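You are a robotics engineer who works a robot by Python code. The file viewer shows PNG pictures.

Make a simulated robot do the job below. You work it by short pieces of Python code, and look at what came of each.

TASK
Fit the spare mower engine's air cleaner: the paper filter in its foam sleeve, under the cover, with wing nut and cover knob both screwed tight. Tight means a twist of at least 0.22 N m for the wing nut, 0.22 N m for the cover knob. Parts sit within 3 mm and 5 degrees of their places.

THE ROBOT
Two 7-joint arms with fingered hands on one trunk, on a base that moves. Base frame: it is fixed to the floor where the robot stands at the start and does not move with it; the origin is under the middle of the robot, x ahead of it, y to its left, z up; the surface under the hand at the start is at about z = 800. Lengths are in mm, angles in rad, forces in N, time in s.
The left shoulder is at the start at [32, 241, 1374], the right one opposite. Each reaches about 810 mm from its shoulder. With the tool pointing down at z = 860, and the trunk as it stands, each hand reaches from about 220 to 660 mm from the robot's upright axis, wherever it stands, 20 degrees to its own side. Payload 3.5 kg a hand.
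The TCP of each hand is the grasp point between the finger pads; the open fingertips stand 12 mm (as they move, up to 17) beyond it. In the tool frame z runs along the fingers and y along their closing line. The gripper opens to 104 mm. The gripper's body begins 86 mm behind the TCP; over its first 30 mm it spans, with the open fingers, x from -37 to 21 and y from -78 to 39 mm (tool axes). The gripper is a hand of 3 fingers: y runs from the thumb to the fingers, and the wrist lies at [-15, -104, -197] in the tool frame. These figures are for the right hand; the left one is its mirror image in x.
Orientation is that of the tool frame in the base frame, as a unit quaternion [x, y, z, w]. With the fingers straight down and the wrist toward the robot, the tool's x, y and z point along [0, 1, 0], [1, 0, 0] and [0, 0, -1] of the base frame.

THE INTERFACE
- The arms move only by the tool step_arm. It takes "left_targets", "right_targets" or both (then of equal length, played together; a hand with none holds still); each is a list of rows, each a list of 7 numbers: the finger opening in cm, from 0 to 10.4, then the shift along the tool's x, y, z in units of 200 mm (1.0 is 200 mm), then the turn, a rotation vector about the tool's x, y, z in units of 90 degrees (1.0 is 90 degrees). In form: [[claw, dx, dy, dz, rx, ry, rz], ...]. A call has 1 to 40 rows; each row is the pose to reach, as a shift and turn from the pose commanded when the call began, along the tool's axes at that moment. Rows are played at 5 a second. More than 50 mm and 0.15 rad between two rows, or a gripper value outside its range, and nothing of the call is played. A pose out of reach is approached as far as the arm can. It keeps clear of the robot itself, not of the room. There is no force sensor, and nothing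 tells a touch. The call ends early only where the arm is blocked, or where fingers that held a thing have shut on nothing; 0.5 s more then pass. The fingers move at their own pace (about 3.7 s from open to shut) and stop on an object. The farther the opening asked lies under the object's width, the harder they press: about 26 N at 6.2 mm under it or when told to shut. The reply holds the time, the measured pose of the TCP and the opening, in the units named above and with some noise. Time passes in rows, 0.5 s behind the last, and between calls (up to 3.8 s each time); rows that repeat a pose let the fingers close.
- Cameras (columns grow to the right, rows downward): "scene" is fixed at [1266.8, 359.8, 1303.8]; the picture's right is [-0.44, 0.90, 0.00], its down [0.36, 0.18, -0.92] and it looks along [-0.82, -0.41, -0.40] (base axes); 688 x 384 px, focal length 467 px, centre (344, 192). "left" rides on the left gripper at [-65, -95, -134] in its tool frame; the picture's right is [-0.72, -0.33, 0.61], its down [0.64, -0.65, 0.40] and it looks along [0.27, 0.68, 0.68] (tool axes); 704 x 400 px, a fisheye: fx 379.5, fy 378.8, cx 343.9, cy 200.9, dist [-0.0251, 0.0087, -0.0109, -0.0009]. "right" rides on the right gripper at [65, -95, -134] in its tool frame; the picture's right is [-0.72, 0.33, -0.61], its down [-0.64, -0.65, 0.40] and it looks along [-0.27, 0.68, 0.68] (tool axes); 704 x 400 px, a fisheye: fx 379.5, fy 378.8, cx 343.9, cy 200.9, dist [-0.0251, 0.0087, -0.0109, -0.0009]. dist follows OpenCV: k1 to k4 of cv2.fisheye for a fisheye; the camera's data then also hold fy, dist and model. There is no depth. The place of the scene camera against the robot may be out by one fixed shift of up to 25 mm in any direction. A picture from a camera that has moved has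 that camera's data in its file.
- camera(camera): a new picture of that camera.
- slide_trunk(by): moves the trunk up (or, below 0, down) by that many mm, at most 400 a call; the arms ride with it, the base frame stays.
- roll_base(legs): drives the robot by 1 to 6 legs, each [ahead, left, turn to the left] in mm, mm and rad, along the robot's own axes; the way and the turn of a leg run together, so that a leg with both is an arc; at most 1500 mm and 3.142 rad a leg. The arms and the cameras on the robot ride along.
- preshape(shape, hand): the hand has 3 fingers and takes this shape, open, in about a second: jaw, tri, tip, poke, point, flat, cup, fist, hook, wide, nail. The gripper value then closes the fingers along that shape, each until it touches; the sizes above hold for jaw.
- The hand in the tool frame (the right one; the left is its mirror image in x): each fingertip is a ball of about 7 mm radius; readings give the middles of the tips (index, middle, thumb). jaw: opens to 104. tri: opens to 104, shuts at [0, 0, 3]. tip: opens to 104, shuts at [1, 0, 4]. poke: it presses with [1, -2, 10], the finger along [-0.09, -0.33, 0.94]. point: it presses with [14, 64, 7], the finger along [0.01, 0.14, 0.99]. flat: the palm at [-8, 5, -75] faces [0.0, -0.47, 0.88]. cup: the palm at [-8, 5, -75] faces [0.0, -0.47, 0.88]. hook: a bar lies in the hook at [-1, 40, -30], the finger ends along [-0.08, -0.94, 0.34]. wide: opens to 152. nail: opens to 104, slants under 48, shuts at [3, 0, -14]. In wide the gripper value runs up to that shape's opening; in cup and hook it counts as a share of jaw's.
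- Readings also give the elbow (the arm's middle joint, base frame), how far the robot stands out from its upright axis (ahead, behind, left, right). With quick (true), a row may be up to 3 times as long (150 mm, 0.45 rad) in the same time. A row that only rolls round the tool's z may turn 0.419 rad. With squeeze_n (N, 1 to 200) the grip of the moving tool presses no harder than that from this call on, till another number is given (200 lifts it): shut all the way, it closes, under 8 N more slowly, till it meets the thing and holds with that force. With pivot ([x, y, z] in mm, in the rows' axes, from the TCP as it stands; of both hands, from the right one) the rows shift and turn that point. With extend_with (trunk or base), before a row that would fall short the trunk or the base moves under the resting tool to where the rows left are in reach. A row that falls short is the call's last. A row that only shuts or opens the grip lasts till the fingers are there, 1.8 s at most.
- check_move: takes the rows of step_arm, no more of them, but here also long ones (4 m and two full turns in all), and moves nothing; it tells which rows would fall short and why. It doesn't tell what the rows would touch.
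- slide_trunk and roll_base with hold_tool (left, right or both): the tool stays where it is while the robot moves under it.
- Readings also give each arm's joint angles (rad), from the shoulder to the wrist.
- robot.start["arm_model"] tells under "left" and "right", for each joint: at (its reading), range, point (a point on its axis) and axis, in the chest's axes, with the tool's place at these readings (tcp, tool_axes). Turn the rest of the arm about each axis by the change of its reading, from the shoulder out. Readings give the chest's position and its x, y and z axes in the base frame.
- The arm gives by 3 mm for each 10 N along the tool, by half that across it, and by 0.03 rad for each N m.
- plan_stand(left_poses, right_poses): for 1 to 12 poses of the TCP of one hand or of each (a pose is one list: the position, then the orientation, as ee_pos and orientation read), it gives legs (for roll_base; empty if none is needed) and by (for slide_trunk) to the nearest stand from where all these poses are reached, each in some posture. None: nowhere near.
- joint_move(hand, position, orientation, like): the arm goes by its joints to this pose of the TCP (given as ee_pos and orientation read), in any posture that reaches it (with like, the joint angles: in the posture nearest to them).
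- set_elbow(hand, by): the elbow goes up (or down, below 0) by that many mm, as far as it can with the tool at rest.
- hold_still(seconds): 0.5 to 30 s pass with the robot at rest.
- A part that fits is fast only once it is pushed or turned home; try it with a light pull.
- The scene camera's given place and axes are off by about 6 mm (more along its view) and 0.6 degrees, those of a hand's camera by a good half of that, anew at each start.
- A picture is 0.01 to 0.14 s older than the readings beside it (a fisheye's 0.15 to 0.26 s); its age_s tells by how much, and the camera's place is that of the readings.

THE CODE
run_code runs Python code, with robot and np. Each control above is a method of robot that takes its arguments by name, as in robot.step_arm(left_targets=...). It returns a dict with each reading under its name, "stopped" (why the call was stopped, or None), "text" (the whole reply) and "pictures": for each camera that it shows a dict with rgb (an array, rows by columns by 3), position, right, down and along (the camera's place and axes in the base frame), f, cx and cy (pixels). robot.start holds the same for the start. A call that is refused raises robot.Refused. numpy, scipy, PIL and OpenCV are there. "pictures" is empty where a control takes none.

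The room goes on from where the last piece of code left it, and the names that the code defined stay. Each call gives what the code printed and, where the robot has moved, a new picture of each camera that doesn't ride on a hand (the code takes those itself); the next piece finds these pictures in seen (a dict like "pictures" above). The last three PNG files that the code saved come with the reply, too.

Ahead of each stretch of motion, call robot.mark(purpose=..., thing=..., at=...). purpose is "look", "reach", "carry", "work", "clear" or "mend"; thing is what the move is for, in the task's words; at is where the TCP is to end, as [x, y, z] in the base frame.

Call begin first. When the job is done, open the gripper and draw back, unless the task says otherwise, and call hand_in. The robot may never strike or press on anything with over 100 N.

Request:
begin()

```text
The code runs in /workdir/runs/start0.
time_s: 0.0
left_ee_pos: [404.5, 257.6, 1206.3]
left_orientation: [0.707, 0.707, 0.0, 0.001]
left_width: 104.0
left_shape: jaw
left_fingertips: [[-6.2, 57.8, 3.3], [10.9, 60.0, 3.6], [0.7, -59.4, 2.9]]
left_joint angles: [0.654, 0.696, -0.251, 2.37, 0.747, -2.005, 0.712]
left_elbow: [193.0, 428.3, 1197.9]
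right_ee_pos: [448.4, -114.0, 1145.5]
right_orientation: [0.708, 0.706, -0.001, 0.0]
right_width: 103.4
right_shape: jaw
right_fingertips: [[5.6, 58.2, 3.2], [-10.6, 59.1, 3.6], [0.6, -57.9, 2.0]]
right_joint angles: [0.564, 0.054, -0.445, 2.129, -0.002, -2.002, 0.449]
right_elbow: [207.2, -242.7, 1129.6]
trunk travel left (down, up): [-469.0, 285.0]
robot x, y, heading: [2.5, 3.6, 0.002]
stands out: [524.0, 240.0, 502.0, 310.0]
chest position: [11.6, 0.3, 1374.9]
chest axes: [[0.9995, 0.0, -0.032], [0.0, 1.0, 0.0], [0.032, 0.0, 0.9995]]
at 0 s; pictures: scene
```

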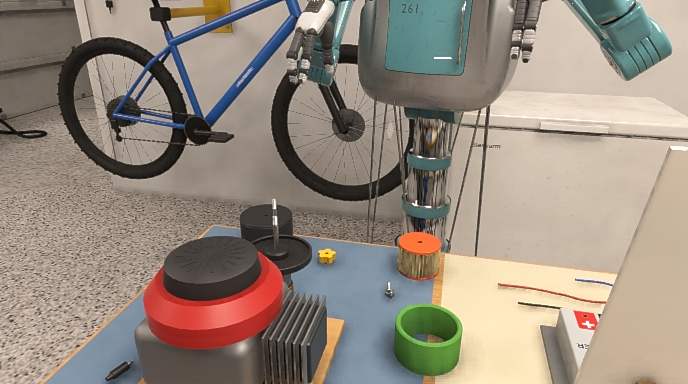

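```python
from PIL import Image
import cv2, json
print(robot.start.keys())
print(robot.start['arm_model'])
P={}
for c in ['scene','left','right']:
    r=robot.camera(camera=c); p=r['pictures'][c]; P[c]=p
    print({k:v for k,v in p.items() if k!='rgb'})
    im=Image.fromarray(p['rgb']); im=im.resize((im.width*2,im.height*2),Image.LANCZOS); im.save(c+'.png')
print(r['text'])
```

```text
dict_keys(['stopped', 'text', 'time_s', 'left_ee_pos', 'left_orientation', 'left_width', 'left_shape', 'left_fingertips', 'left_joint angles', 'left_elbow', 'right_ee_pos', 'right_orientation', 'right_width', 'right_shape', 'right_fingertips', 'right_joint angles', 'right_elbow', 'trunk travel left (down, up)', 'robot x, y, heading', 'stands out', 'chest position', 'chest axes', 'pictures', 'arm_model'])
{'left': {'at': [0.6538, 0.69708, -0.2515, 2.36946, 0.7463, -2.00591, 0.71279], 'range': [[-1.15192, 2.96706], [-0.40143, 2.56563], [-2.56563, 2.56563], [0.03491, 2.51327], [-2.86234, 2.86234], [-2.00713, 2.00713], [-3.00197, 3.00197]], 'point': [[20.0, 173.5, 0.0], [20.0, 240.5, 0.0], [62.2, 298.6, -55.1], [185.5, 428.7, -170.3], [236.8, 384.8, -105.4], [287.9, 272.5, 38.2], [322.4, 272.5, -4.6]], 'axis': [[0.0, -1.0, 0.0], [0.7938, 0.0, 0.6082], [-0.4664, -0.642, 0.6086], [0.1807, -0.7426, -0.6449], [-0.2701, 0.593, -0.7585], [-0.5094, -0.7566, -0.4101], [-0.6271, 0.0, 0.779]], 'slides': [False, False, False, False, False, False, False], 'tcp': [398.6, 257.4, -155.6], 'tool_axes': [[0.0, 1.0, 0.0], [0.9995, 0.0, 0.032], [0.032, 0.0, -0.9995]]}, 'right': {'at': [0.56339, 0.05393, -0.44541, 2.1286, -0.00087, -2.00224, 0.4482], 'range': [[-1.15192, 2.96706], [-0.40143, 2.56563], [-2.56563, 2.56563], [0.03491, 2.51327], [-2.86234, 2.86234], [-2.00713, 2.00713], [-3.00197, 3.00197]], 'point':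 [[20.0, -173.5, 0.0], [20.0, -240.5, 0.0], [68.3, -245.4, -76.4], [203.1, -244.4, -241.3], [261.4, -204.2, -180.1], [332.5, -129.7, -21.3], [366.9, -129.7, -64.1]], 'axis': [[0.0, -1.0, 0.0], [-0.8454, 0.0, -0.5341], [0.5333, -0.054, -0.8442], [0.3382, -0.9011, 0.2713], [0.3755, 0.3935, 0.8391], [0.3374, -0.9013, 0.2717], [0.6272, 0.0, -0.7789]], 'slides': [False, False, False, False, False, False, False], 'tcp': [443.2, -114.6, -215.0], 'tool_axes': [[0.0001, 1.0, 0.0001], [0.9995, -0.0001, 0.0321], [0.0321, 0.0001, -0.9995]]}}
{'position': array([1266.8,  359.8, 1303.8]), 'right': array([-0.4438,  0.8961,  0.    ]), 'down': array([ 0.356 ,  0.1763, -0.9177]), 'along': array([-0.8224, -0.4073, -0.3973]), 'f': 467.1, 'cx': 344.0, 'cy': 192.0, 'age_s': 0.02}
{'position': array([ 310.4,  192. , 1340.7]), 'right': array([-0.326 , -0.7192, -0.6135]), 'down': array([-0.6532,  0.6405, -0.4037]), 'along': array([ 0.6834,  0.2692, -0.6787]), 'f': 379.5, 'cx': 343.9, 'cy': 200.9, 'fy': 378.8, 'dist': array([-0.0251,  0.0087, -0.0109, -0.0009]), 'model': 'fisheye', 'age_s': 0.176}
{'position': array([ 352.7,  -47.4, 1280.6]), 'right': array([ 0.3255, -0.7191,  0.6139]), 'down': array([-0.653 , -0.6405, -0.4041]), 'along': array([ 0.6838, -0.2694, -0.678 ]), 'f': 379.5, 'cx': 343.9, 'cy': 200.9, 'fy': 378.8, 'dist': array([-0.0251,  0.0087, -0.0109, -0.0009]), 'model': 'fisheye', 'age_s': 0.174}
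taken
at 0 s; pictures: scene.png, left.png, right.png
```

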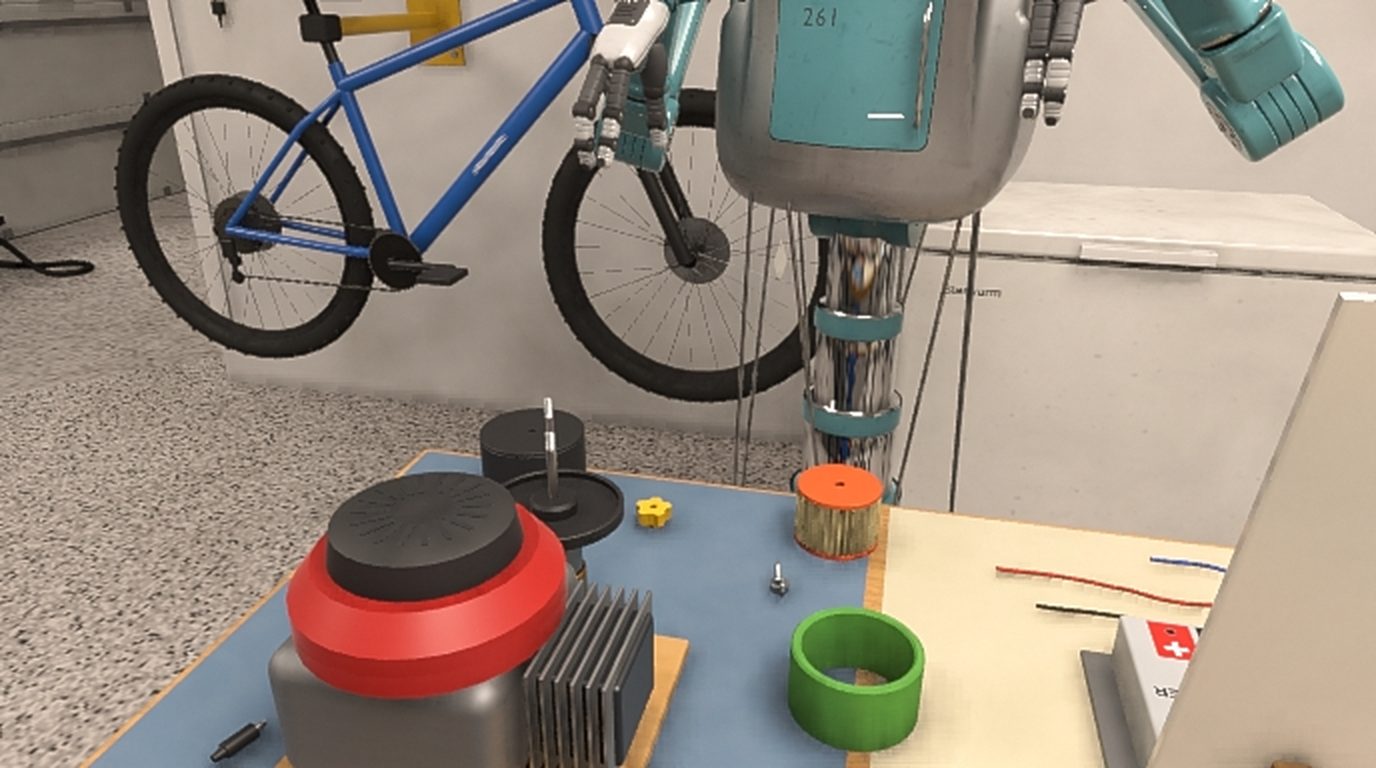

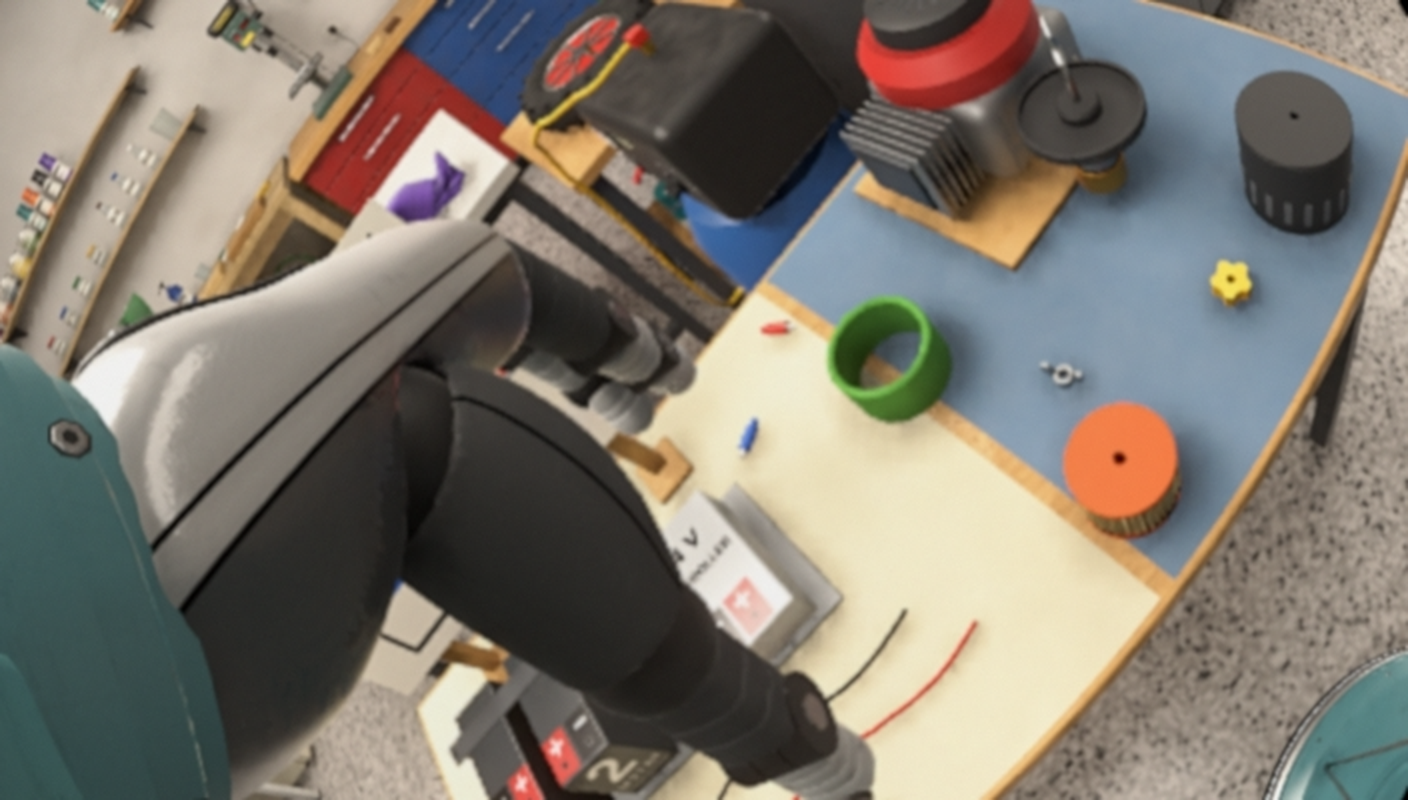

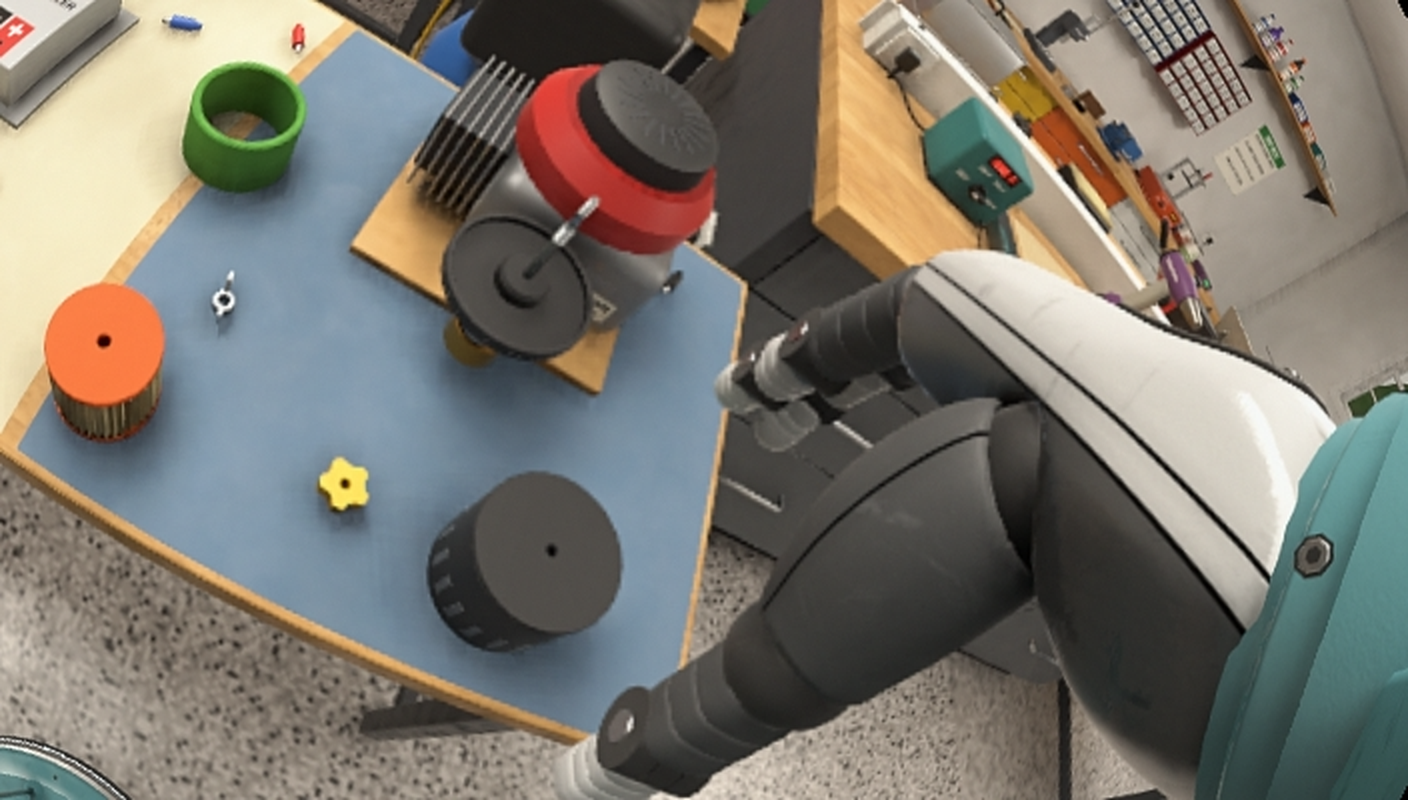

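```python
from scipy.spatial.transform import Rotation as Rot
from scipy.optimize import least_squares
def axes(p):
    M=np.array([p['right'],p['down'],p['along']],float).T
    U,S,Vt=np.linalg.svd(M); return U@Vt
def ray(p,u,v):
    x=(u-p['cx'])/p['f']; y=(v-p['cy'])/p.get('fy',p['f'])
    if p.get('model')=='fisheye':
        td=np.hypot(x,y); k=p['dist']; t=td
        for _ in range(20):
            t-= (t*(1+k[0]*t**2+k[1]*t**4+k[2]*t**6+k[3]*t**8)-td)/(1+3*k[0]*t**2+5*k[1]*t**4+7*k[2]*t**6+9*k[3]*t**8)
        d=np.array([np.sin(t)*x/max(td,1e-9),np.sin(t)*y/max(td,1e-9),np.cos(t)])
    else:
        d=np.array([x,y,1.]); d/=np.linalg.norm(d)
    return np.array(p['position'],float),axes(p)@d
def proj(p,X):
    X=np.atleast_2d(np.array(X,float)); c=(X-p['position'])@axes(p)
    if p.get('model')=='fisheye':
        r=np.hypot(c[:,0],c[:,1]); t=np.arctan2(r,c[:,2]); k=p['dist']
        td=t*(1+k[0]*t**2+k[1]*t**4+k[2]*t**6+k[3]*t**8)
        s=td/np.maximum(r,1e-9)
        return np.c_[p['cx']+p['f']*c[:,0]*s,p['cy']+p['fy']*c[:,1]*s]
    return np.c_[p['cx']+p['f']*c[:,0]/c[:,2],p['cy']+p['f']*c[:,1]/c[:,2]]
def onz(p,u,v,z):
    o,d=ray(p,u,v); return o+d*(z-o[2])/d[2]
def tri(obs):
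    A=np.zeros((3,3));b=np.zeros(3);R=[]
    for p,u,v in obs:
        o,d=ray(p,u,v); M=np.eye(3)-np.outer(d,d); A+=M;b+=M@o;R.append((o,M))
    X=np.linalg.solve(A,b)
    return X,[round(float(np.linalg.norm(M@(X-o))),1) for o,M in R]
from PIL import ImageDraw
def crop(p,box,s,name=None,pts=None,grid=True):
    im=Image.fromarray(p['rgb']).crop(box).resize(((box[2]-box[0])*s,(box[3]-box[1])*s),Image.BICUBIC)
    d=ImageDraw.Draw(im)
    if grid:
        st=10 if s>=5 else 20
        for u in range((box[0]//st+1)*st,box[2],st):
            x=(u+.5-box[0])*s; d.line([(x,0),(x,8)],fill=(255,255,0)); d.text((x+2,8),str(u),fill=(255,0,255))
        for v in range((box[1]//st+1)*st,box[3],st):
            y=(v+.5-box[1])*s; d.line([(0,y),(8,y)],fill=(255,255,0)); d.text((10,y-5),str(v),fill=(255,0,255))
    if pts is not None:
        for u,v in pts:
            x=(u+.5-box[0])*s;y=(v+.5-box[1])*s; d.ellipse([x-1,y-1,x+1,y+1],fill=(0,255,255))
    if name: im.save(name)
    return im
def avg(c,n=6):
    ps=[robot.camera(camera=c)['pictures'][c] for _ in range(n)]
    p=dict(ps[-1]); p['rgb']=np.mean([q['rgb'].astype(float) for q in ps],0).round().astype(np.uint8)
    for k in ['position','right','down','along']: p[k]=np.mean([q[k] for q in ps],0)
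    return p
P0={c:avg(c) for c in ['scene','left','right']}
for c in P0: print(P0[c]['position'],P0[c]['along'])
crop(P0['scene'],(220,180,480,384),5,'a.png')
crop(P0['right'],(0,10,330,340),4,'b.png')
crop(P0['left'],(400,0,704,280),4,'c.png')
print(robot.camera(camera='scene'))if 0 else 0
```

```text
[1266.8  359.8 1303.8] [-0.8224 -0.4073 -0.3973]
[ 310.4  192.  1340.7] [ 0.6834  0.2692 -0.6787]
[ 352.7  -47.4 1280.6] [ 0.6838 -0.2694 -0.678 ]
at 0 s; pictures: a.png, b.png, c.png
```

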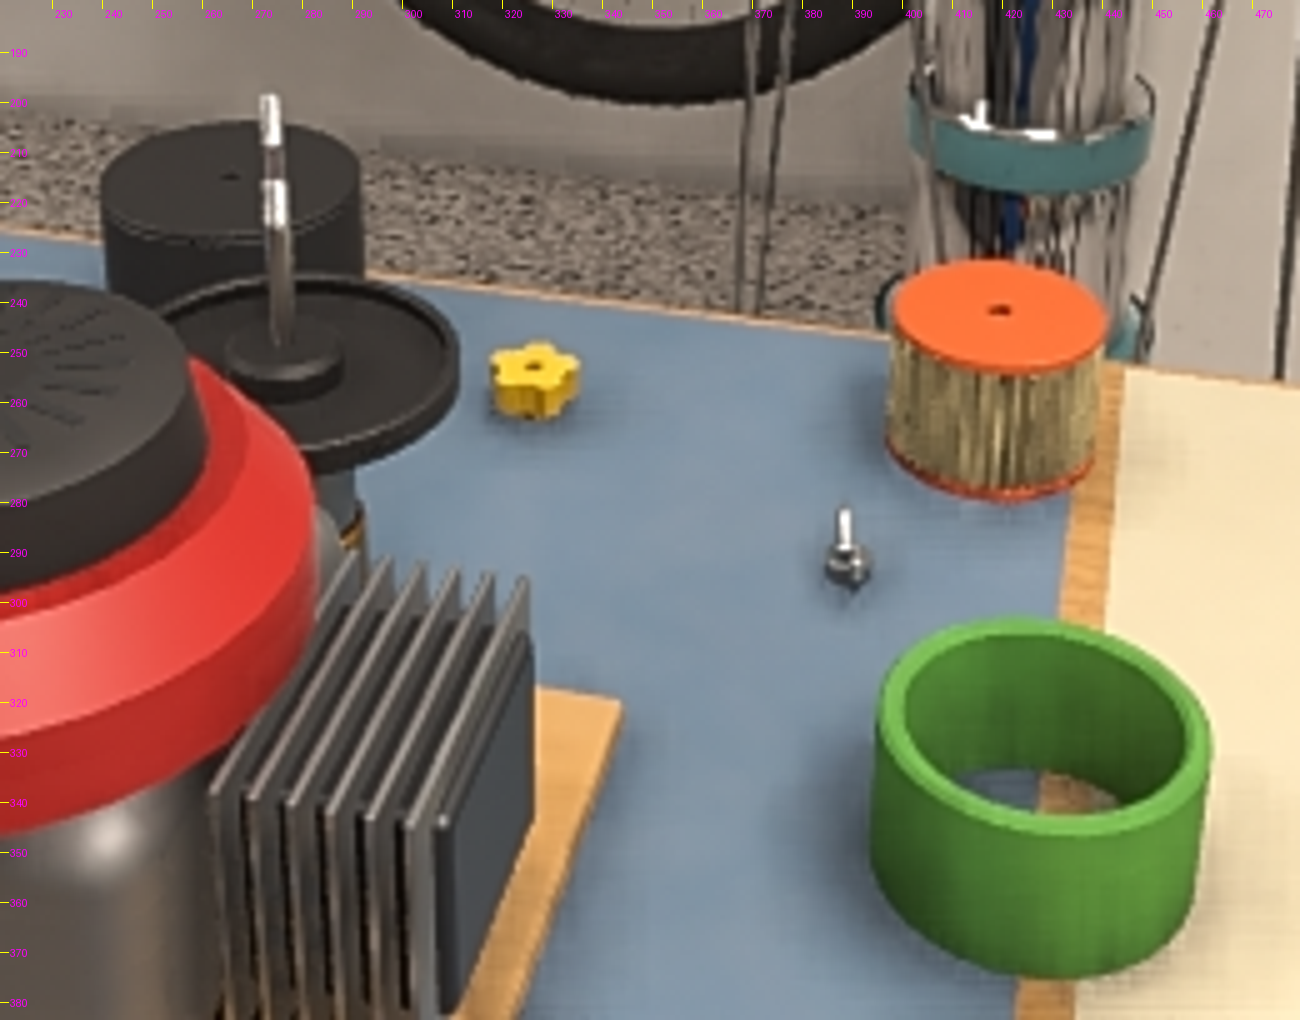

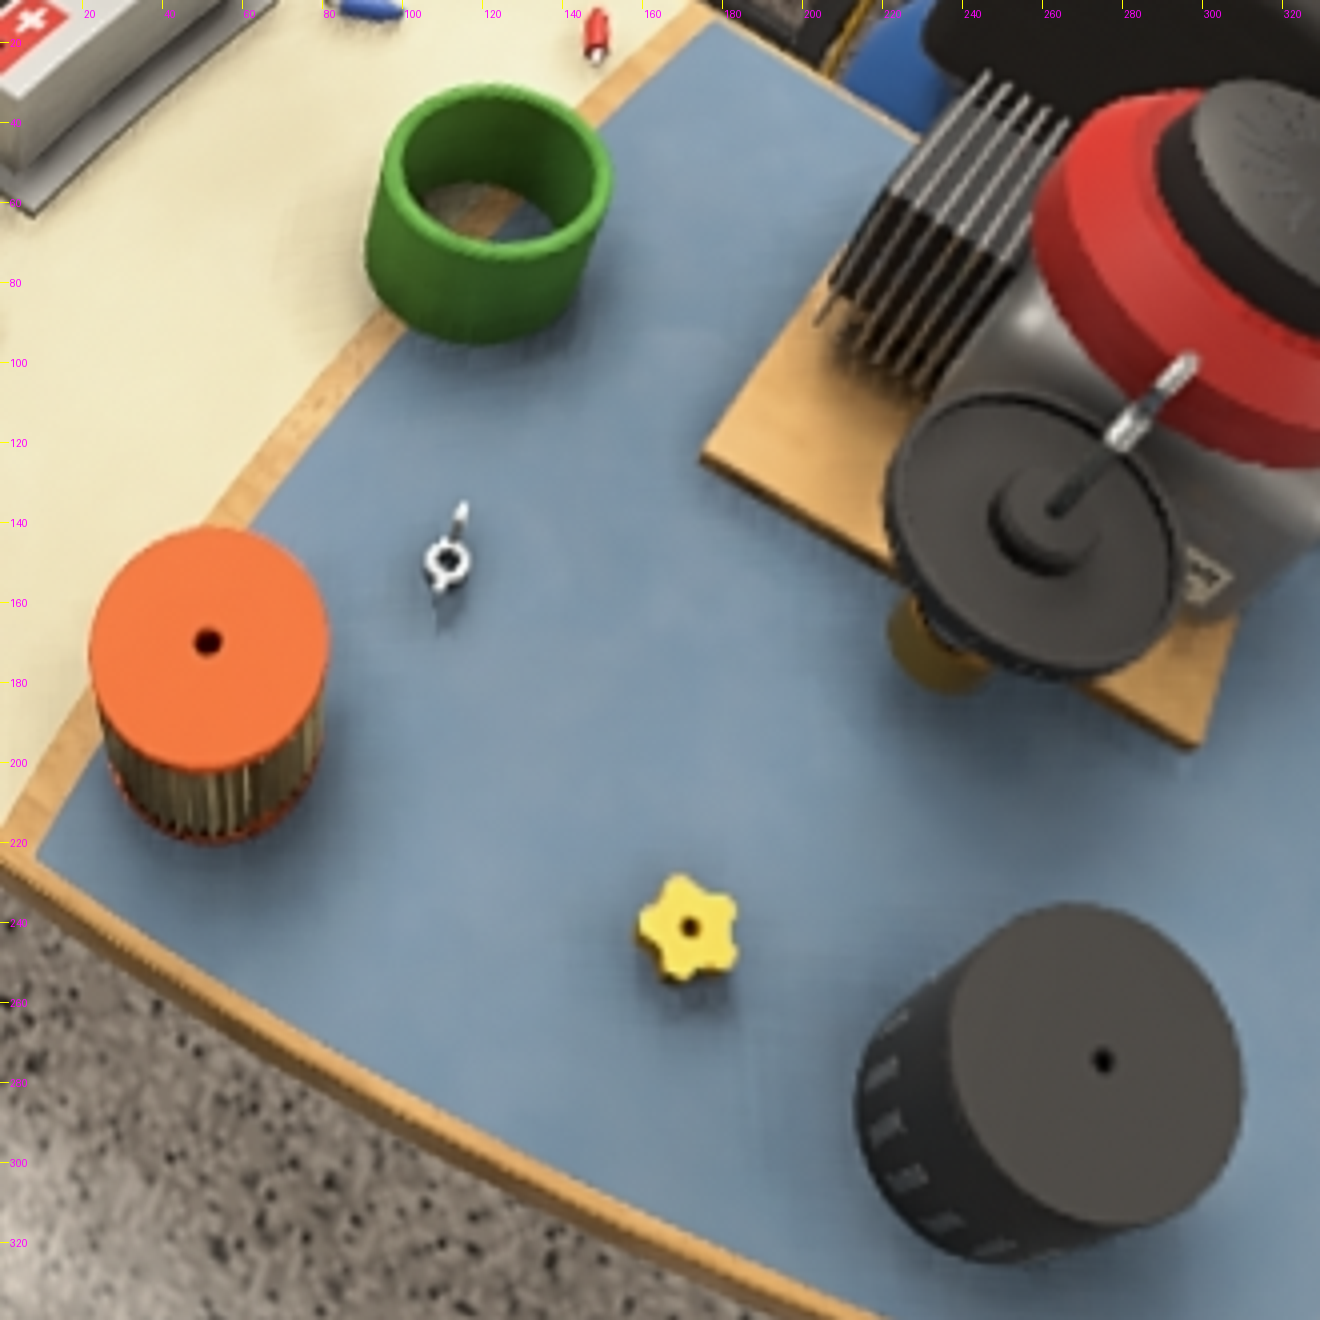

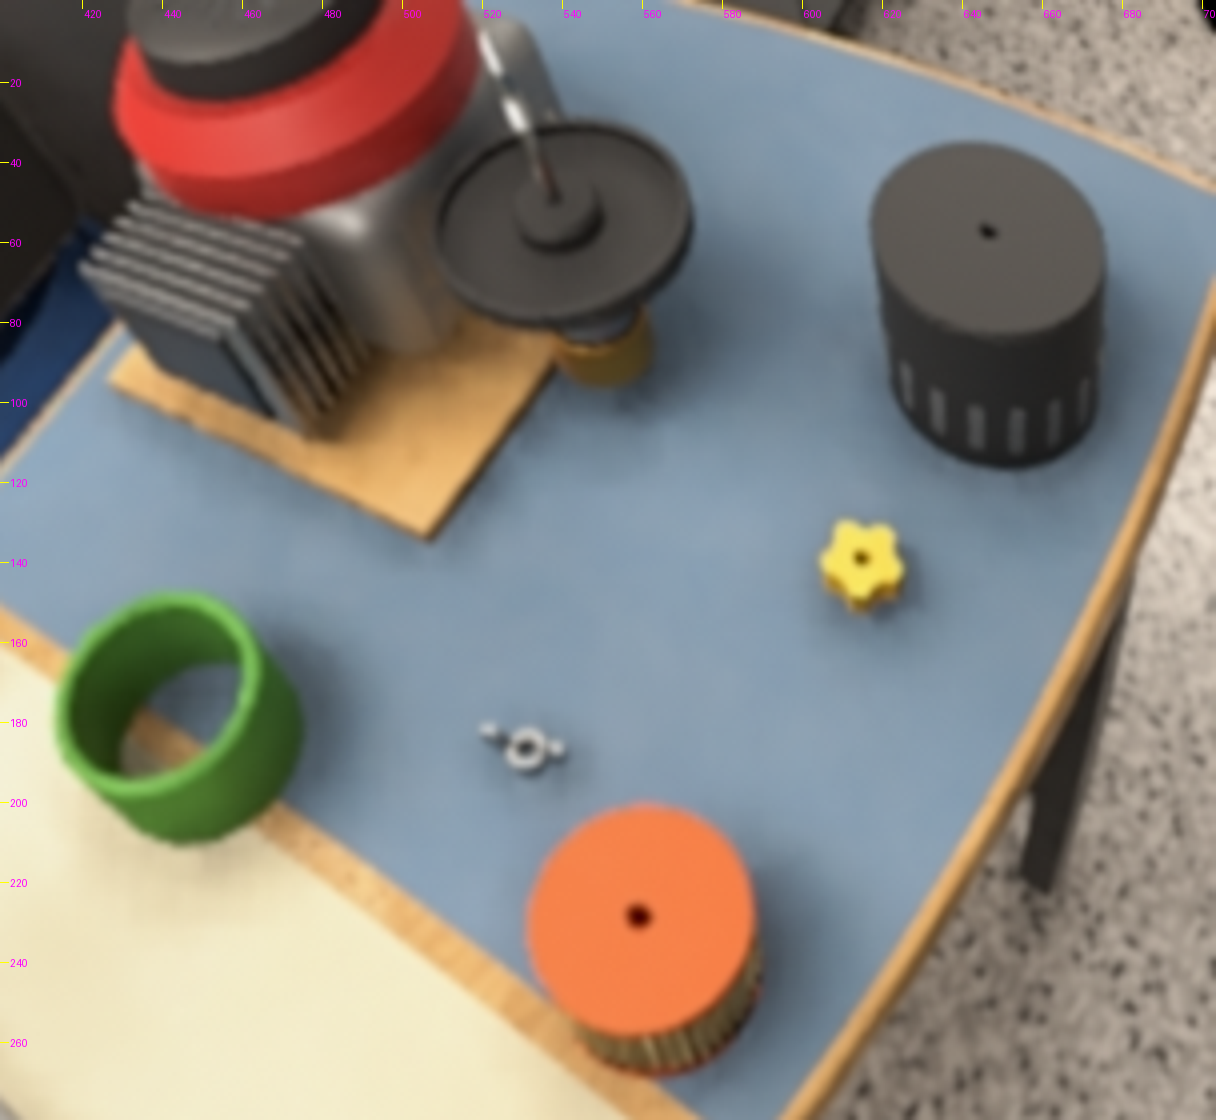

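```python
S,L,Rr=P0['scene'],P0['left'],P0['right']
fs=lambda x,y:(220+x/5-.5,180+y/5-.5)
fr=lambda x,y:(0+x/4-.5,10+y/4-.5)
fl=lambda x,y:(400+x/4-.5,0+y/4-.5)
OB={'filter':(fs(1000,310),fr(207.5,641.5),fl(638,916)),
'cover':(fs(231,176.5),fr(1103,1061),fl(988,231)),
'knob':(fs(534,366),fr(690,927),fl(861,558)),
'nut':(fs(846,555),fr(448,560),fl(526,747)),
'studtop':(fs(269,96),fr(1190,360),fl(483,32)),
'studbase':(fs(283,346),fr(1055,510),fl(553,198)),
'board':(fs(623,703),fr(699,456),fl(428,536)),
}
for k,(s,r,l) in OB.items():
    print(k,'LR',*[np.round(x,1) for x in tri([(Rr,*r),(L,*l)])],' all',*[np.round(x,1) for x in tri([(S,*s),(Rr,*r),(L,*l)])])
```

```text
filter LR [498.  129.7 851.2] [2.1 2.1]  all [495.1 132.7 856.1] [7.2 5.6 2.7]
cover LR [ 579.5 -169.8  875.4] [1.7 1.7]  all [ 573.6 -163.8  884.5] [2.4 3.8 1.6]
knob LR [556.9 -42.8 808.6] [1.8 1.8]  all [552.  -38.9 817.1] [4.4 4.8 1. ]
nut LR [604.4 111.4 798.1] [1.8 1.8]  all [600.4 113.8 803.8] [5.7 4.9 1.8]
studtop LR [716.  -47.6 994.6] [1. 1.]  all [709.4 -44.8 999.1] [2.6 3.3 0.8]
studbase LR [717.6 -48.  904.8] [2. 2.]  all [712.  -45.  909.3] [3.6 4.2 0.9]
board LR [716.1  75.9 796.8] [1.4 1.4]  all [709.7  78.2 803.8] [5.3 4.8 0.8]
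at 0 s; pictures: none, as the robot has not moved
```

```python
r=robot.camera(camera='right'); print({k:v for k,v in r.items() if k!='pictures'})
def circ(c,rad,z,n=90):
    a=np.linspace(0,2*np.pi,n,endpoint=False); return np.c_[c[0]+rad*np.cos(a),c[1]+rad*np.sin(a),np.full(n,z)]
def fitcirc(p,uv,z):
    X=np.array([onz(p,u,v,z) for u,v in uv])
    f=lambda q:np.hypot(X[:,0]-q[0],X[:,1]-q[1])-q[2]
    s=least_squares(f,[*X[:,:2].mean(0),30]); return s.x.round(1),np.abs(s.fun).max().round(2)
print('filter top',fitcirc(Rr,[fr(*q) for q in [(214,526),(90,655),(200,771),(329,640),(130,560),(295,725)]],853))
print('cover top',fitcirc(Rr,[fr(*q) for q in [(1075,902),(1244,1090),(1120,1224),(950,1040),(1190,960)]],878))
for z in (838,843,848):
  print('sleeve top outer',z,fitcirc(Rr,[fr(*q) for q in [(490,84),(612,180),(505,259),(384,165),(580,115)]],z), fitcirc(L,[fl(*q) for q in [(180,591),(262,670),(135,797),(56,715),(100,628)]],z),fitcirc(S,[fs(*q) for q in [(1015,617),(1212,745),(1070,835),(879,708)]],z+8))
  print('sleeve top inner',fitcirc(Rr,[fr(*q) for q in [(490,99),(594,178),(503,241),(402,165)]],z))
print('plate',fitcirc(Rr,[fr(*q) for q in [(1005,390),(1180,565),(1070,672),(889,500)]],903))
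for q in [(36,857),(884,1318),(714,22),(250,526)]: print('table',onz(Rr,*fr(*q),792).round())
for q in [(588/2,735/2),(745/2,288/2),(683/2,665/2)]: print('table',onz(Rr,*q,792).round())
print('leg foot',onz(Rr,365/2,722/2,0).round(), onz(L,1320/2,440/2,0).round())
for z in (150,250,350): print('base',z,[onz(Rr,u/2,v/2,z).round() for u,v in [(5,738),(70,755),(128,797)]],[onz(L,u/2,v/2,z).round() for u,v in [(1405,650),(1310,715),(1265,797)]])
print('sign',tri([(S,1345/2,295/2),(L,372/2,200/2)]))
AM=robot.start['arm_model']
def fk(hand,q,chest=None,cax=None,full=False):
    m=AM[hand]; R=np.eye(3); t=np.zeros(3); pts=[]
    for i in range(7):
        a=np.array(m['axis'][i]); a/=np.linalg.norm(a); p=np.array(m['point'][i])
        pts.append(R@p+t)
        Ri=Rot.from_rotvec(a*(q[i]-m['at'][i])).as_matrix()
        t=R@(p-Ri@p)+t; R=R@Ri
    X=R@np.array(m['tcp'])+t; T=R@np.array(m['tool_axes']).T
    if chest is not None:
        C=np.array(cax).T; X=C@X+chest; T=C@T; pts=[C@p+chest for p in pts]
    return (X,T,pts) if full else (X,T)
st=robot.start
print(fk('right',st['right_joint angles'],np.array(st['chest position']),st['chest axes']))
```

```text
{'stopped': None, 'text': 'taken', 'taken': ''}
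filter top (array([499.3, 128.9,  40.3]), np.float64(0.6))
cover top (array([ 580.3, -169.1,   52.3]), np.float64(0.59))
sleeve top outer 838 (array([723.9, 218. ,  49.3]), np.float64(0.41)) (array([716.9, 214.2,  48.9]), np.float64(0.45)) (array([706.2, 222.8,  49.3]), np.float64(0.28))
sleeve top inner (array([723.6, 218. ,  40.7]), np.float64(0.69))
sleeve top outer 843 (array([719.7, 215. ,  48.7]), np.float64(0.4)) (array([712.8, 214. ,  48.4]), np.float64(0.45)) (array([712.3, 224.3,  48.8]), np.float64(0.28))
sleeve top inner (array([719.4, 215. ,  40.2]), np.float64(0.68))
sleeve top outer 848 (array([715.5, 212. ,  48.2]), np.float64(0.4)) (array([708.8, 213.8,  47.9]), np.float64(0.45)) (array([718.4, 225.8,  48.2]), np.float64(0.27))
sleeve top inner (array([715.2, 212. ,  39.7]), np.float64(0.68))
plate (array([712.4, -47.5,  56.5]), np.float64(0.11))
table [423. 145. 792.]
table [ 495. -172.  792.]
table [928. 260. 792.]
table [563. 177. 792.]
table [ 519. -288.  792.]
table [1045. -242.  792.]
table [ 615. -341.  792.]
leg foot [ 577. -297.    0.] [ 567. -289.    0.]
base 150 [array([177., 154., 150.]), array([230.,  63., 150.]), array([238., -35., 150.])] [array([ 189., -137.,  150.]), array([226.,  39., 150.]), array([170., 157., 150.])]
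base 250 [array([193., 137., 250.]), array([241.,  53., 250.]), array([248., -36., 250.])] [array([ 199., -110.,  250.]), array([234.,  52., 250.]), array([182., 160., 250.])]
base 350 [array([208., 119., 350.]), array([252.,  44., 350.]), array([258., -37., 350.])] [array([209., -82., 350.]), array([241.,  65., 350.]), array([194., 163., 350.])]
sign (array([ 872.57141963,  423.586612  , 1192.79183046]), [8.6, 8.6])
(array([ 448.02426943, -114.54179301, 1146.282426  ]), array([[ 1.89711537e-03,  1.00002413e+00,  1.75429900e-03],
       [ 9.99998088e-01, -1.89482682e-03,  4.95029277e-04],
       [ 4.95095590e-04,  1.75336808e-03, -1.00002580e+00]]))
at 0 s; pictures: none, as the robot has not moved
```

```python
import time
R0=np.array([[0,1,0],[1,0,0],[0,0,-1.]]).T
def Ryaw(deg): return Rot.from_euler('z',deg,degrees=True).as_matrix()@R0
def rodr(a,t):
    K=np.array([[0,-a[2],a[1]],[a[2],0,-a[0]],[-a[1],a[0],0]]); return np.eye(3)+np.sin(t)*K+(1-np.cos(t))*K@K
AMn={h:dict(a=[np.array(a)/np.linalg.norm(a) for a in AM[h]['axis']],p=np.array(AM[h]['point']),at=np.array(AM[h]['at']),lo=np.array(AM[h]['range'])[:,0],hi=np.array(AM[h]['range'])[:,1],tcp=np.array(AM[h]['tcp']),T=np.array(AM[h]['tool_axes']).T) for h in AM if h in('left','right')}
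def fkj(h,q):
    m=AMn[h];R=np.eye(3);t=np.zeros(3);P_=[];A=[]
    for i in range(7):
        p=m['p'][i];P_.append(R@p+t);A.append(R@m['a'][i]);Ri=rodr(m['a'][i],q[i]-m['at'][i]);t=R@(p-Ri@p)+t;R=R@Ri
    X=R@m['tcp']+t;A=np.array(A);P_=np.array(P_)
    return X,R@m['T'],np.vstack([np.cross(A,X-P_).T/300,A.T]),P_
def ik(h,X,T,q,it=60,mar=0.03):
    m=AMn[h];q=np.array(q,float)
    for _ in range(it):
        x,t,J,P_=fkj(h,q); e=np.r_[(X-x)/300,Rot.from_matrix(T@t.T).as_rotvec()]
        if np.linalg.norm(e)<1e-3: break
        act=np.ones(7)
        for k in range(3):
            Jw=J*act; dq=Jw.T@np.linalg.solve(Jw@Jw.T+1e-3*np.eye(6),e)
            bad=((q<=m['lo']+mar+1e-6)&(dq<0))|((q>=m['hi']-mar-1e-6)&(dq>0))
            if not bad.any():break
            act[bad]=0
        dq*=min(1,0.3/max(np.abs(dq).max(),1e-9)); q=np.clip(q+dq,m['lo']+mar,m['hi']-mar)
    return q,np.linalg.norm(e),P_
C0=np.array(st['chest axes']).T; c0=np.array(st['chest position'])
def sweep(h,Xb,dz=0):
    X=C0.T@(np.array(Xb)-c0-[0,0,dz]); q0,e,_=ik(h,X,C0.T@Ryaw(20 if h=='right' else -20),AMn[h]['at'],200)
    if e>3e-3: return None
    out=[]
    for sg in(-1,1):
        q=q0;y=20 if h=='right' else -20
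        while abs(y)<260:
            q2,e,P_=ik(h,X,C0.T@Ryaw(y+sg*10),q)
            if e>3e-3:break
            q=q2;y+=sg*10
        out.append(y)
    return out
t0=time.time()
for dz in (0,-100,100):
  for x in (400,450,500,550):
    print(dz,x,[(y,sweep('right',[x,y,980],dz)) for y in (-300,-200,-100,0)])
print(time.time()-t0)
```

```text
0 400 [(-300, [-120, 210]), (-200, [-90, 230]), (-100, [-70, 230]), (0, [-60, 220])]
0 450 [(-300, [-200, 190]), (-200, [-100, 210]), (-100, [-80, 200]), (0, [-90, 140])]
0 500 [(-300, [-140, 110]), (-200, [-130, 130]), (-100, [-110, 120]), (0, [-70, 110])]
0 550 [(-300, [-110, 80]), (-200, [-100, 90]), (-100, [-80, 90]), (0, [-50, 80])]
-100 400 [(-300, [-90, 220]), (-200, [-70, 230]), (-100, [-50, 240]), (0, [-30, 240])]
-100 450 [(-300, [-100, 200]), (-200, [-70, 220]), (-100, [-50, 220]), (0, [-30, 170])]
-100 500 [(-300, [-180, 150]), (-200, [-80, 180]), (-100, [-60, 150]), (0, [-50, 130])]
-100 550 [(-300, [-130, 100]), (-200, [-120, 110]), (-100, [-80, 110]), (0, [-60, 100])]
100 400 [(-300, [-200, 190]), (-200, [-180, 210]), (-100, [-150, 200]), (0, [-80, 140])]
100 450 [(-300, [-150, 110]), (-200, [-130, 130]), (-100, [-100, 130]), (0, [-60, 110])]
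100 500 [(-300, [-110, 80]), (-200, [-100, 90]), (-100, [-80, 90]), (0, [-50, 90])]
100 550 [(-300, [-80, 50]), (-200, [-70, 70]), (-100, [-50, 70]), (0, [-20, 60])]
2.3664770126342773
at 0 s; pictures: none, as the robot has not moved
```

```python
def pose(r,h='right'): return np.array(r[h+'_ee_pos']),Rot.from_quat(r[h+'_orientation']).as_matrix()
X,T=pose(st); tips=np.array(st['right_fingertips'])@T.T+X
ax=np.array([X+T@[0,y,z] for z in range(-80,10,10) for y in(-50,0,50)])
crop(S,(270,0,360,100),10,'a.png',pts=np.vstack([proj(S,tips),proj(S,ax)]))
crop(Rr,(250,110,520,400),4,'b.png',pts=np.vstack([proj(Rr,tips),proj(Rr,ax)]))
X,T=pose(st,'left'); tipsL=np.array(st['left_fingertips'])@T.T+X
crop(S,(490,0,580,80),10,'c.png',pts=proj(S,tipsL))
q=lambda yaw:list(Rot.from_matrix(Ryaw(yaw)).as_quat())
print(robot.plan_stand(right_poses=[[498,130,835]+q(45),[716,213,825]+q(45),[604,111,800]+q(100),[557,-43,805]+q(30),[580,-170,860]+q(30),[715,-47,1060]+q(45),[715,-47,965]+q(110),[715,-47,965]+q(-70),[715,-47,1000]+q(110),[715,-47,1000]+q(-70),[715,-47,1090]+q(30)])['text'])
```

```text
legs: [[225.0, 150.0, 0.0], [0.0, 0.0, 0.262]]
by: -100.0
at 0 s; pictures: scene, a.png, b.png, c.png
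```

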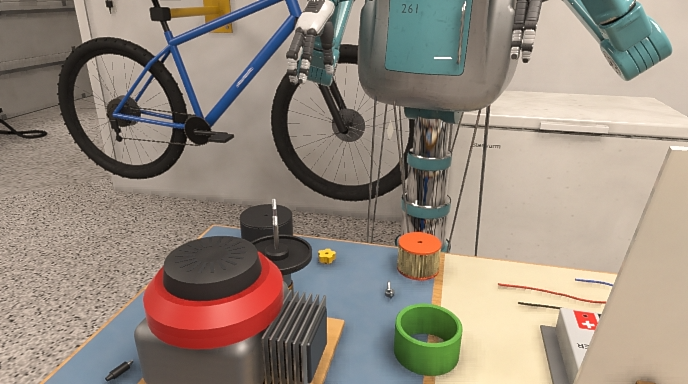

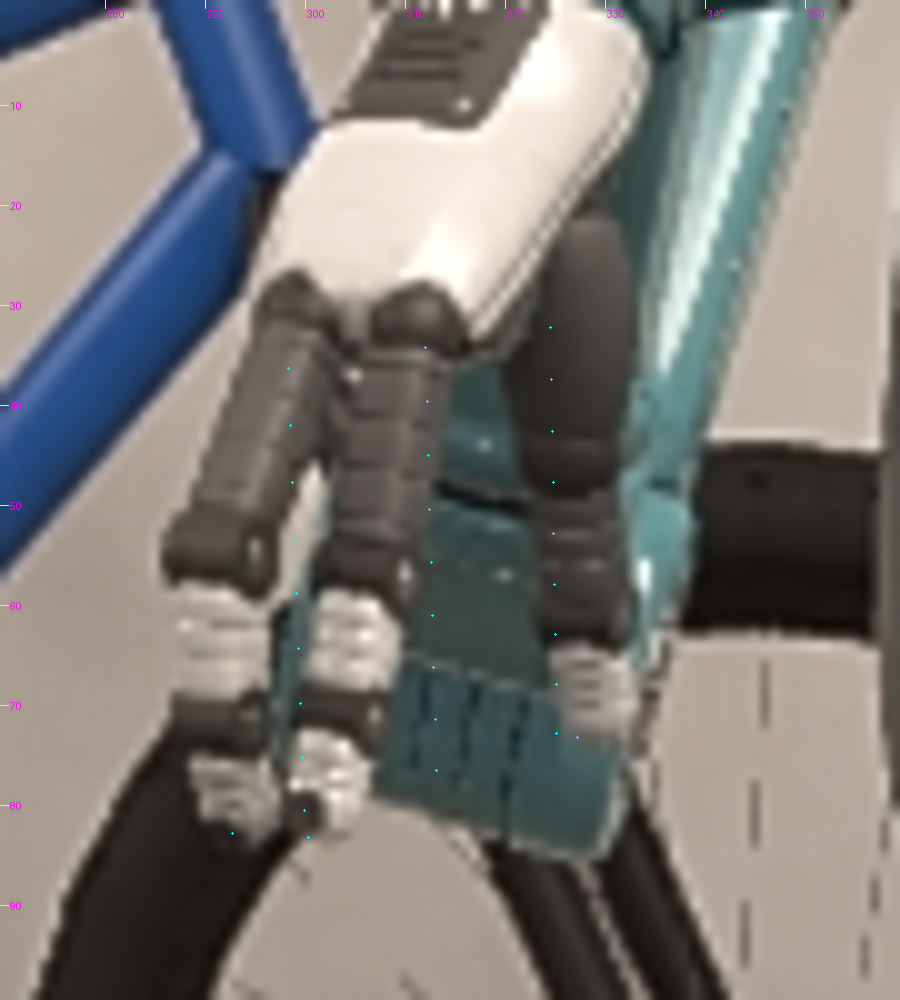

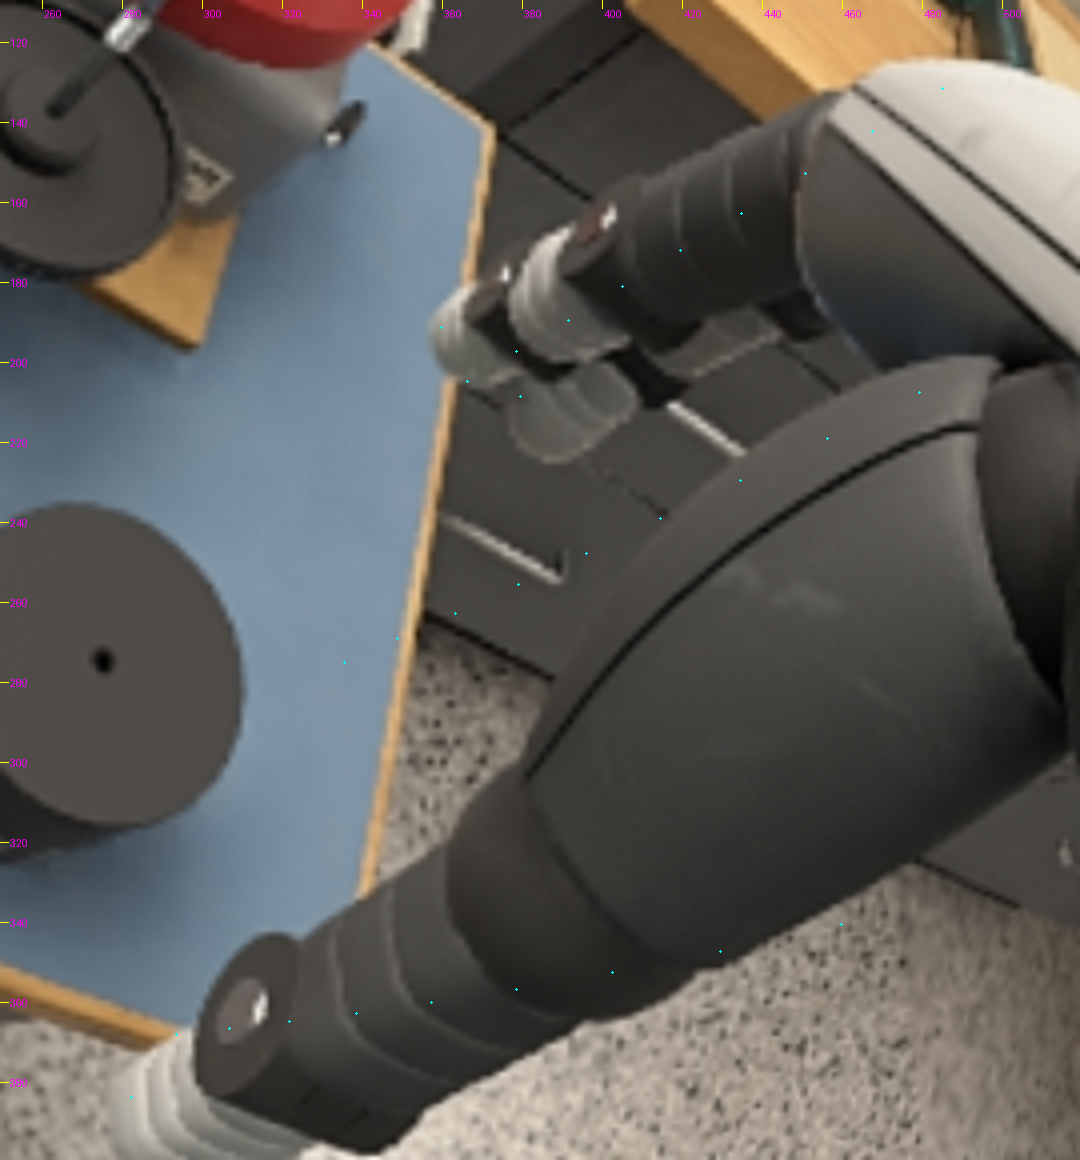

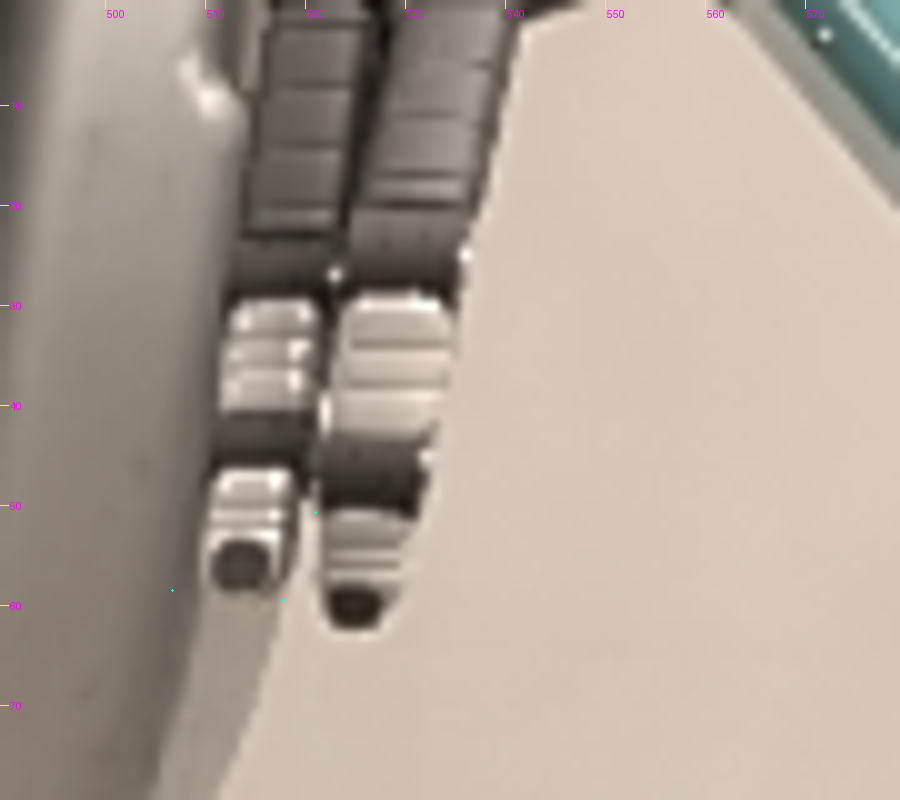

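```python
def rel(Xw,b):
    Rz=Rot.from_euler('z',-b[2]).as_matrix(); return Rz@(np.array(Xw,float)-[b[0],b[1],0])
for b,dz in [((205,125,0.2),-80),((215,130,0.2),-60),((205,100,0.2),-80)]:
    print(b,dz)
    for n,Xw in dict(filter=[498,130,835],sleeve=[716,213,825],nut=[604,111,800],knob=[557,-43,805],cover=[580,-170,860],coverup=[580,-170,1080],s1=[715,-47,930],s2=[715,-47,965],s3=[715,-47,1000],s4=[715,-47,1090]).items():
        s=sweep('right',rel(Xw,b),dz); print('  ',n,rel(Xw,b).round(),None if s is None else np.array(s)+round(np.degrees(b[2])))
print('engine top',tri([(S,424/2,508/2),(Rr,657/2,118/2)]))
print('red',fitcirc(Rr,[fr(*q) for q in [(1035,215),(1110,115),(1120,350),(1300,428)]],950))
```

```text
(205, 125, 0.2) -80
   filter [288. -53. 835.] [-69 271]
   sleeve [518. -15. 825.] [-39 101]
   nut [388. -93. 800.] [-109  231]
   knob [ 312. -235.  805.] [-119  271]
   cover [ 309. -364.  860.] [-139  241]
   coverup [ 309. -364. 1080.] [ 31 231]
   s1 [ 466. -270.  930.] [-109  201]
   s2 [ 466. -270.  965.] [-89 211]
   s3 [ 466. -270. 1000.] [-79 211]
   s4 [ 466. -270. 1090.] [-119  211]
(215, 130, 0.2) -60
   filter [277. -56. 835.] [-79 271]
   sleeve [508. -18. 825.] [-39 101]
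   nut [377. -96. 800.] [-129  231]
   knob [ 301. -237.  805.] [-129  271]
   cover [ 298. -367.  860.] [-249  251]
   coverup [ 298. -367. 1080.] [ 31 241]
   s1 [ 455. -273.  930.] [-119  211]
   s2 [ 455. -273.  965.] [-99 211]
   s3 [ 455. -273. 1000.] [-89 211]
   s4 [ 455. -273. 1090.] [-119  221]
(205, 100, 0.2) -80
   filter [293. -29. 835.] [-59 271]
   sleeve [523.   9. 825.] [-29  91]
   nut [393. -68. 800.] [-119  191]
   knob [ 317. -210.  805.] [-109  271]
   cover [ 314. -339.  860.] [-129  251]
   coverup [ 314. -339. 1080.] None
   s1 [ 471. -245.  930.] [-99 201]
   s2 [ 471. -245.  965.] [-89 211]
   s3 [ 471. -245. 1000.] [-79 211]
   s4 [ 471. -245. 1090.] [-119  211]
engine top (array([861.94822615, -38.5749303 , 980.68261675]), [1.2, 1.2])
red (array([829.4, -28.4,  76.8]), np.float64(0.39))
at 0 s; pictures: none, as the robot has not moved
```

```python
LOG=[]  # (name, readings, right picture)
LOG.append(('start',st,P0['right']))
last=st
def show(r):
    print({k:r[k] for k in ['stopped','time_s','right_ee_pos','right_orientation','right_width','right_fingertips','right_joint angles','right_elbow','chest position'] if k in r})
def snap(name,n=5):
    p=avg('right',n); LOG.append((name,last,p)); return p
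robot.mark(purpose='reach',thing='paper filter',at=[498,130,835])
last=robot.roll_base(legs=[[216,100,0.2]]); print(last['text'])
p1=snap('rolled')
last=robot.slide_trunk(by=-60); print(last['text'])
p2=snap('lowered'); l2=avg('left'); s2=avg('scene'); r2=last
print({k:v for k,v in p2.items() if k!='rgb'})
crop(p2,(0,0,704,400),2,'a.png');crop(l2,(0,0,704,400),2,'b.png')
```

```text
time_s: 2.1
left_ee_pos: [549.4, 451.6, 1205.9]
left_orientation: [0.634, 0.773, -0.001, 0.0]
left_width: 104.0
left_shape: jaw
left_fingertips: [[-6.2, 57.8, 3.3], [10.9, 60.0, 3.6], [0.7, -59.4, 2.9]]
left_joint angles: [0.654, 0.696, -0.251, 2.37, 0.747, -2.005, 0.712]
left_elbow: [306.8, 574.7, 1198.4]
right_ee_pos: [664.3, 95.6, 1145.1]
right_orientation: [0.634, 0.773, 0.0, 0.0]
right_width: 103.6
right_shape: jaw
right_fingertips: [[5.6, 58.2, 3.2], [-10.6, 59.1, 3.6], [0.6, -57.9, 2.0]]
right_joint angles: [0.564, 0.054, -0.445, 2.129, -0.002, -2.002, 0.449]
right_elbow: [454.5, -81.5, 1124.8]
trunk travel left (down, up): [-469.0, 285.0]
robot x, y, heading: [202.2, 120.6, 0.196]
stands out: [524.0, 240.0, 503.0, 309.0]
chest position: [214.7, 122.6, 1374.9]
chest axes: [[0.9802, 0.1954, -0.0326], [-0.1955, 0.9807, -0.0004], [0.0319, 0.0067, 0.9995]]
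time_s: 3.5
left_ee_pos: [548.5, 450.6, 1147.0]
left_orientation: [0.634, 0.773, 0.0, 0.0]
left_width: 104.0
left_shape: jaw
left_fingertips: [[-6.2, 57.8, 3.3], [10.9, 60.0, 3.6], [0.7, -59.4, 2.9]]
left_joint angles: [0.686, 0.757, -0.278, 2.405, 0.798, -1.984, 0.777]
left_elbow: [307.3, 591.8, 1147.5]
right_ee_pos: [664.4, 94.9, 1087.2]
right_orientation: [0.634, 0.773, 0.001, 0.001]
right_width: 103.6
right_shape: jaw
right_fingertips: [[5.6, 58.2, 3.2], [-10.6, 59.1, 3.6], [0.6, -57.9, 2.0]]
right_joint angles: [0.513, -0.089, -0.354, 2.162, -0.162, -2.007, 0.265]
right_elbow: [438.1, -42.0, 1056.3]
trunk travel left (down, up): [-409.0, 345.0]
robot x, y, heading: [202.5, 120.8, 0.196]
stands out: [524.0, 240.0, 516.0, 298.0]
chest position: [223.2, 123.0, 1314.3]
chest axes: [[0.9791, 0.1954, -0.0563], [-0.1957, 0.9807, 0.0001], [0.0552, 0.0109, 0.9984]]
{'position': array([ 558.1,  140.9, 1219.9]), 'right': array([ 0.4599, -0.6417,  0.6136]), 'down': array([-0.5143, -0.756 , -0.4051]), 'along': array([ 0.7239, -0.1292, -0.6778]), 'f': 379.5, 'cx': 343.9, 'cy': 200.9, 'fy': 378.8, 'dist': array([-0.0251,  0.0087, -0.0109, -0.0009]), 'model': 'fisheye', 'age_s': 0.194}
at 3 s; pictures: scene, a.png, b.png
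```

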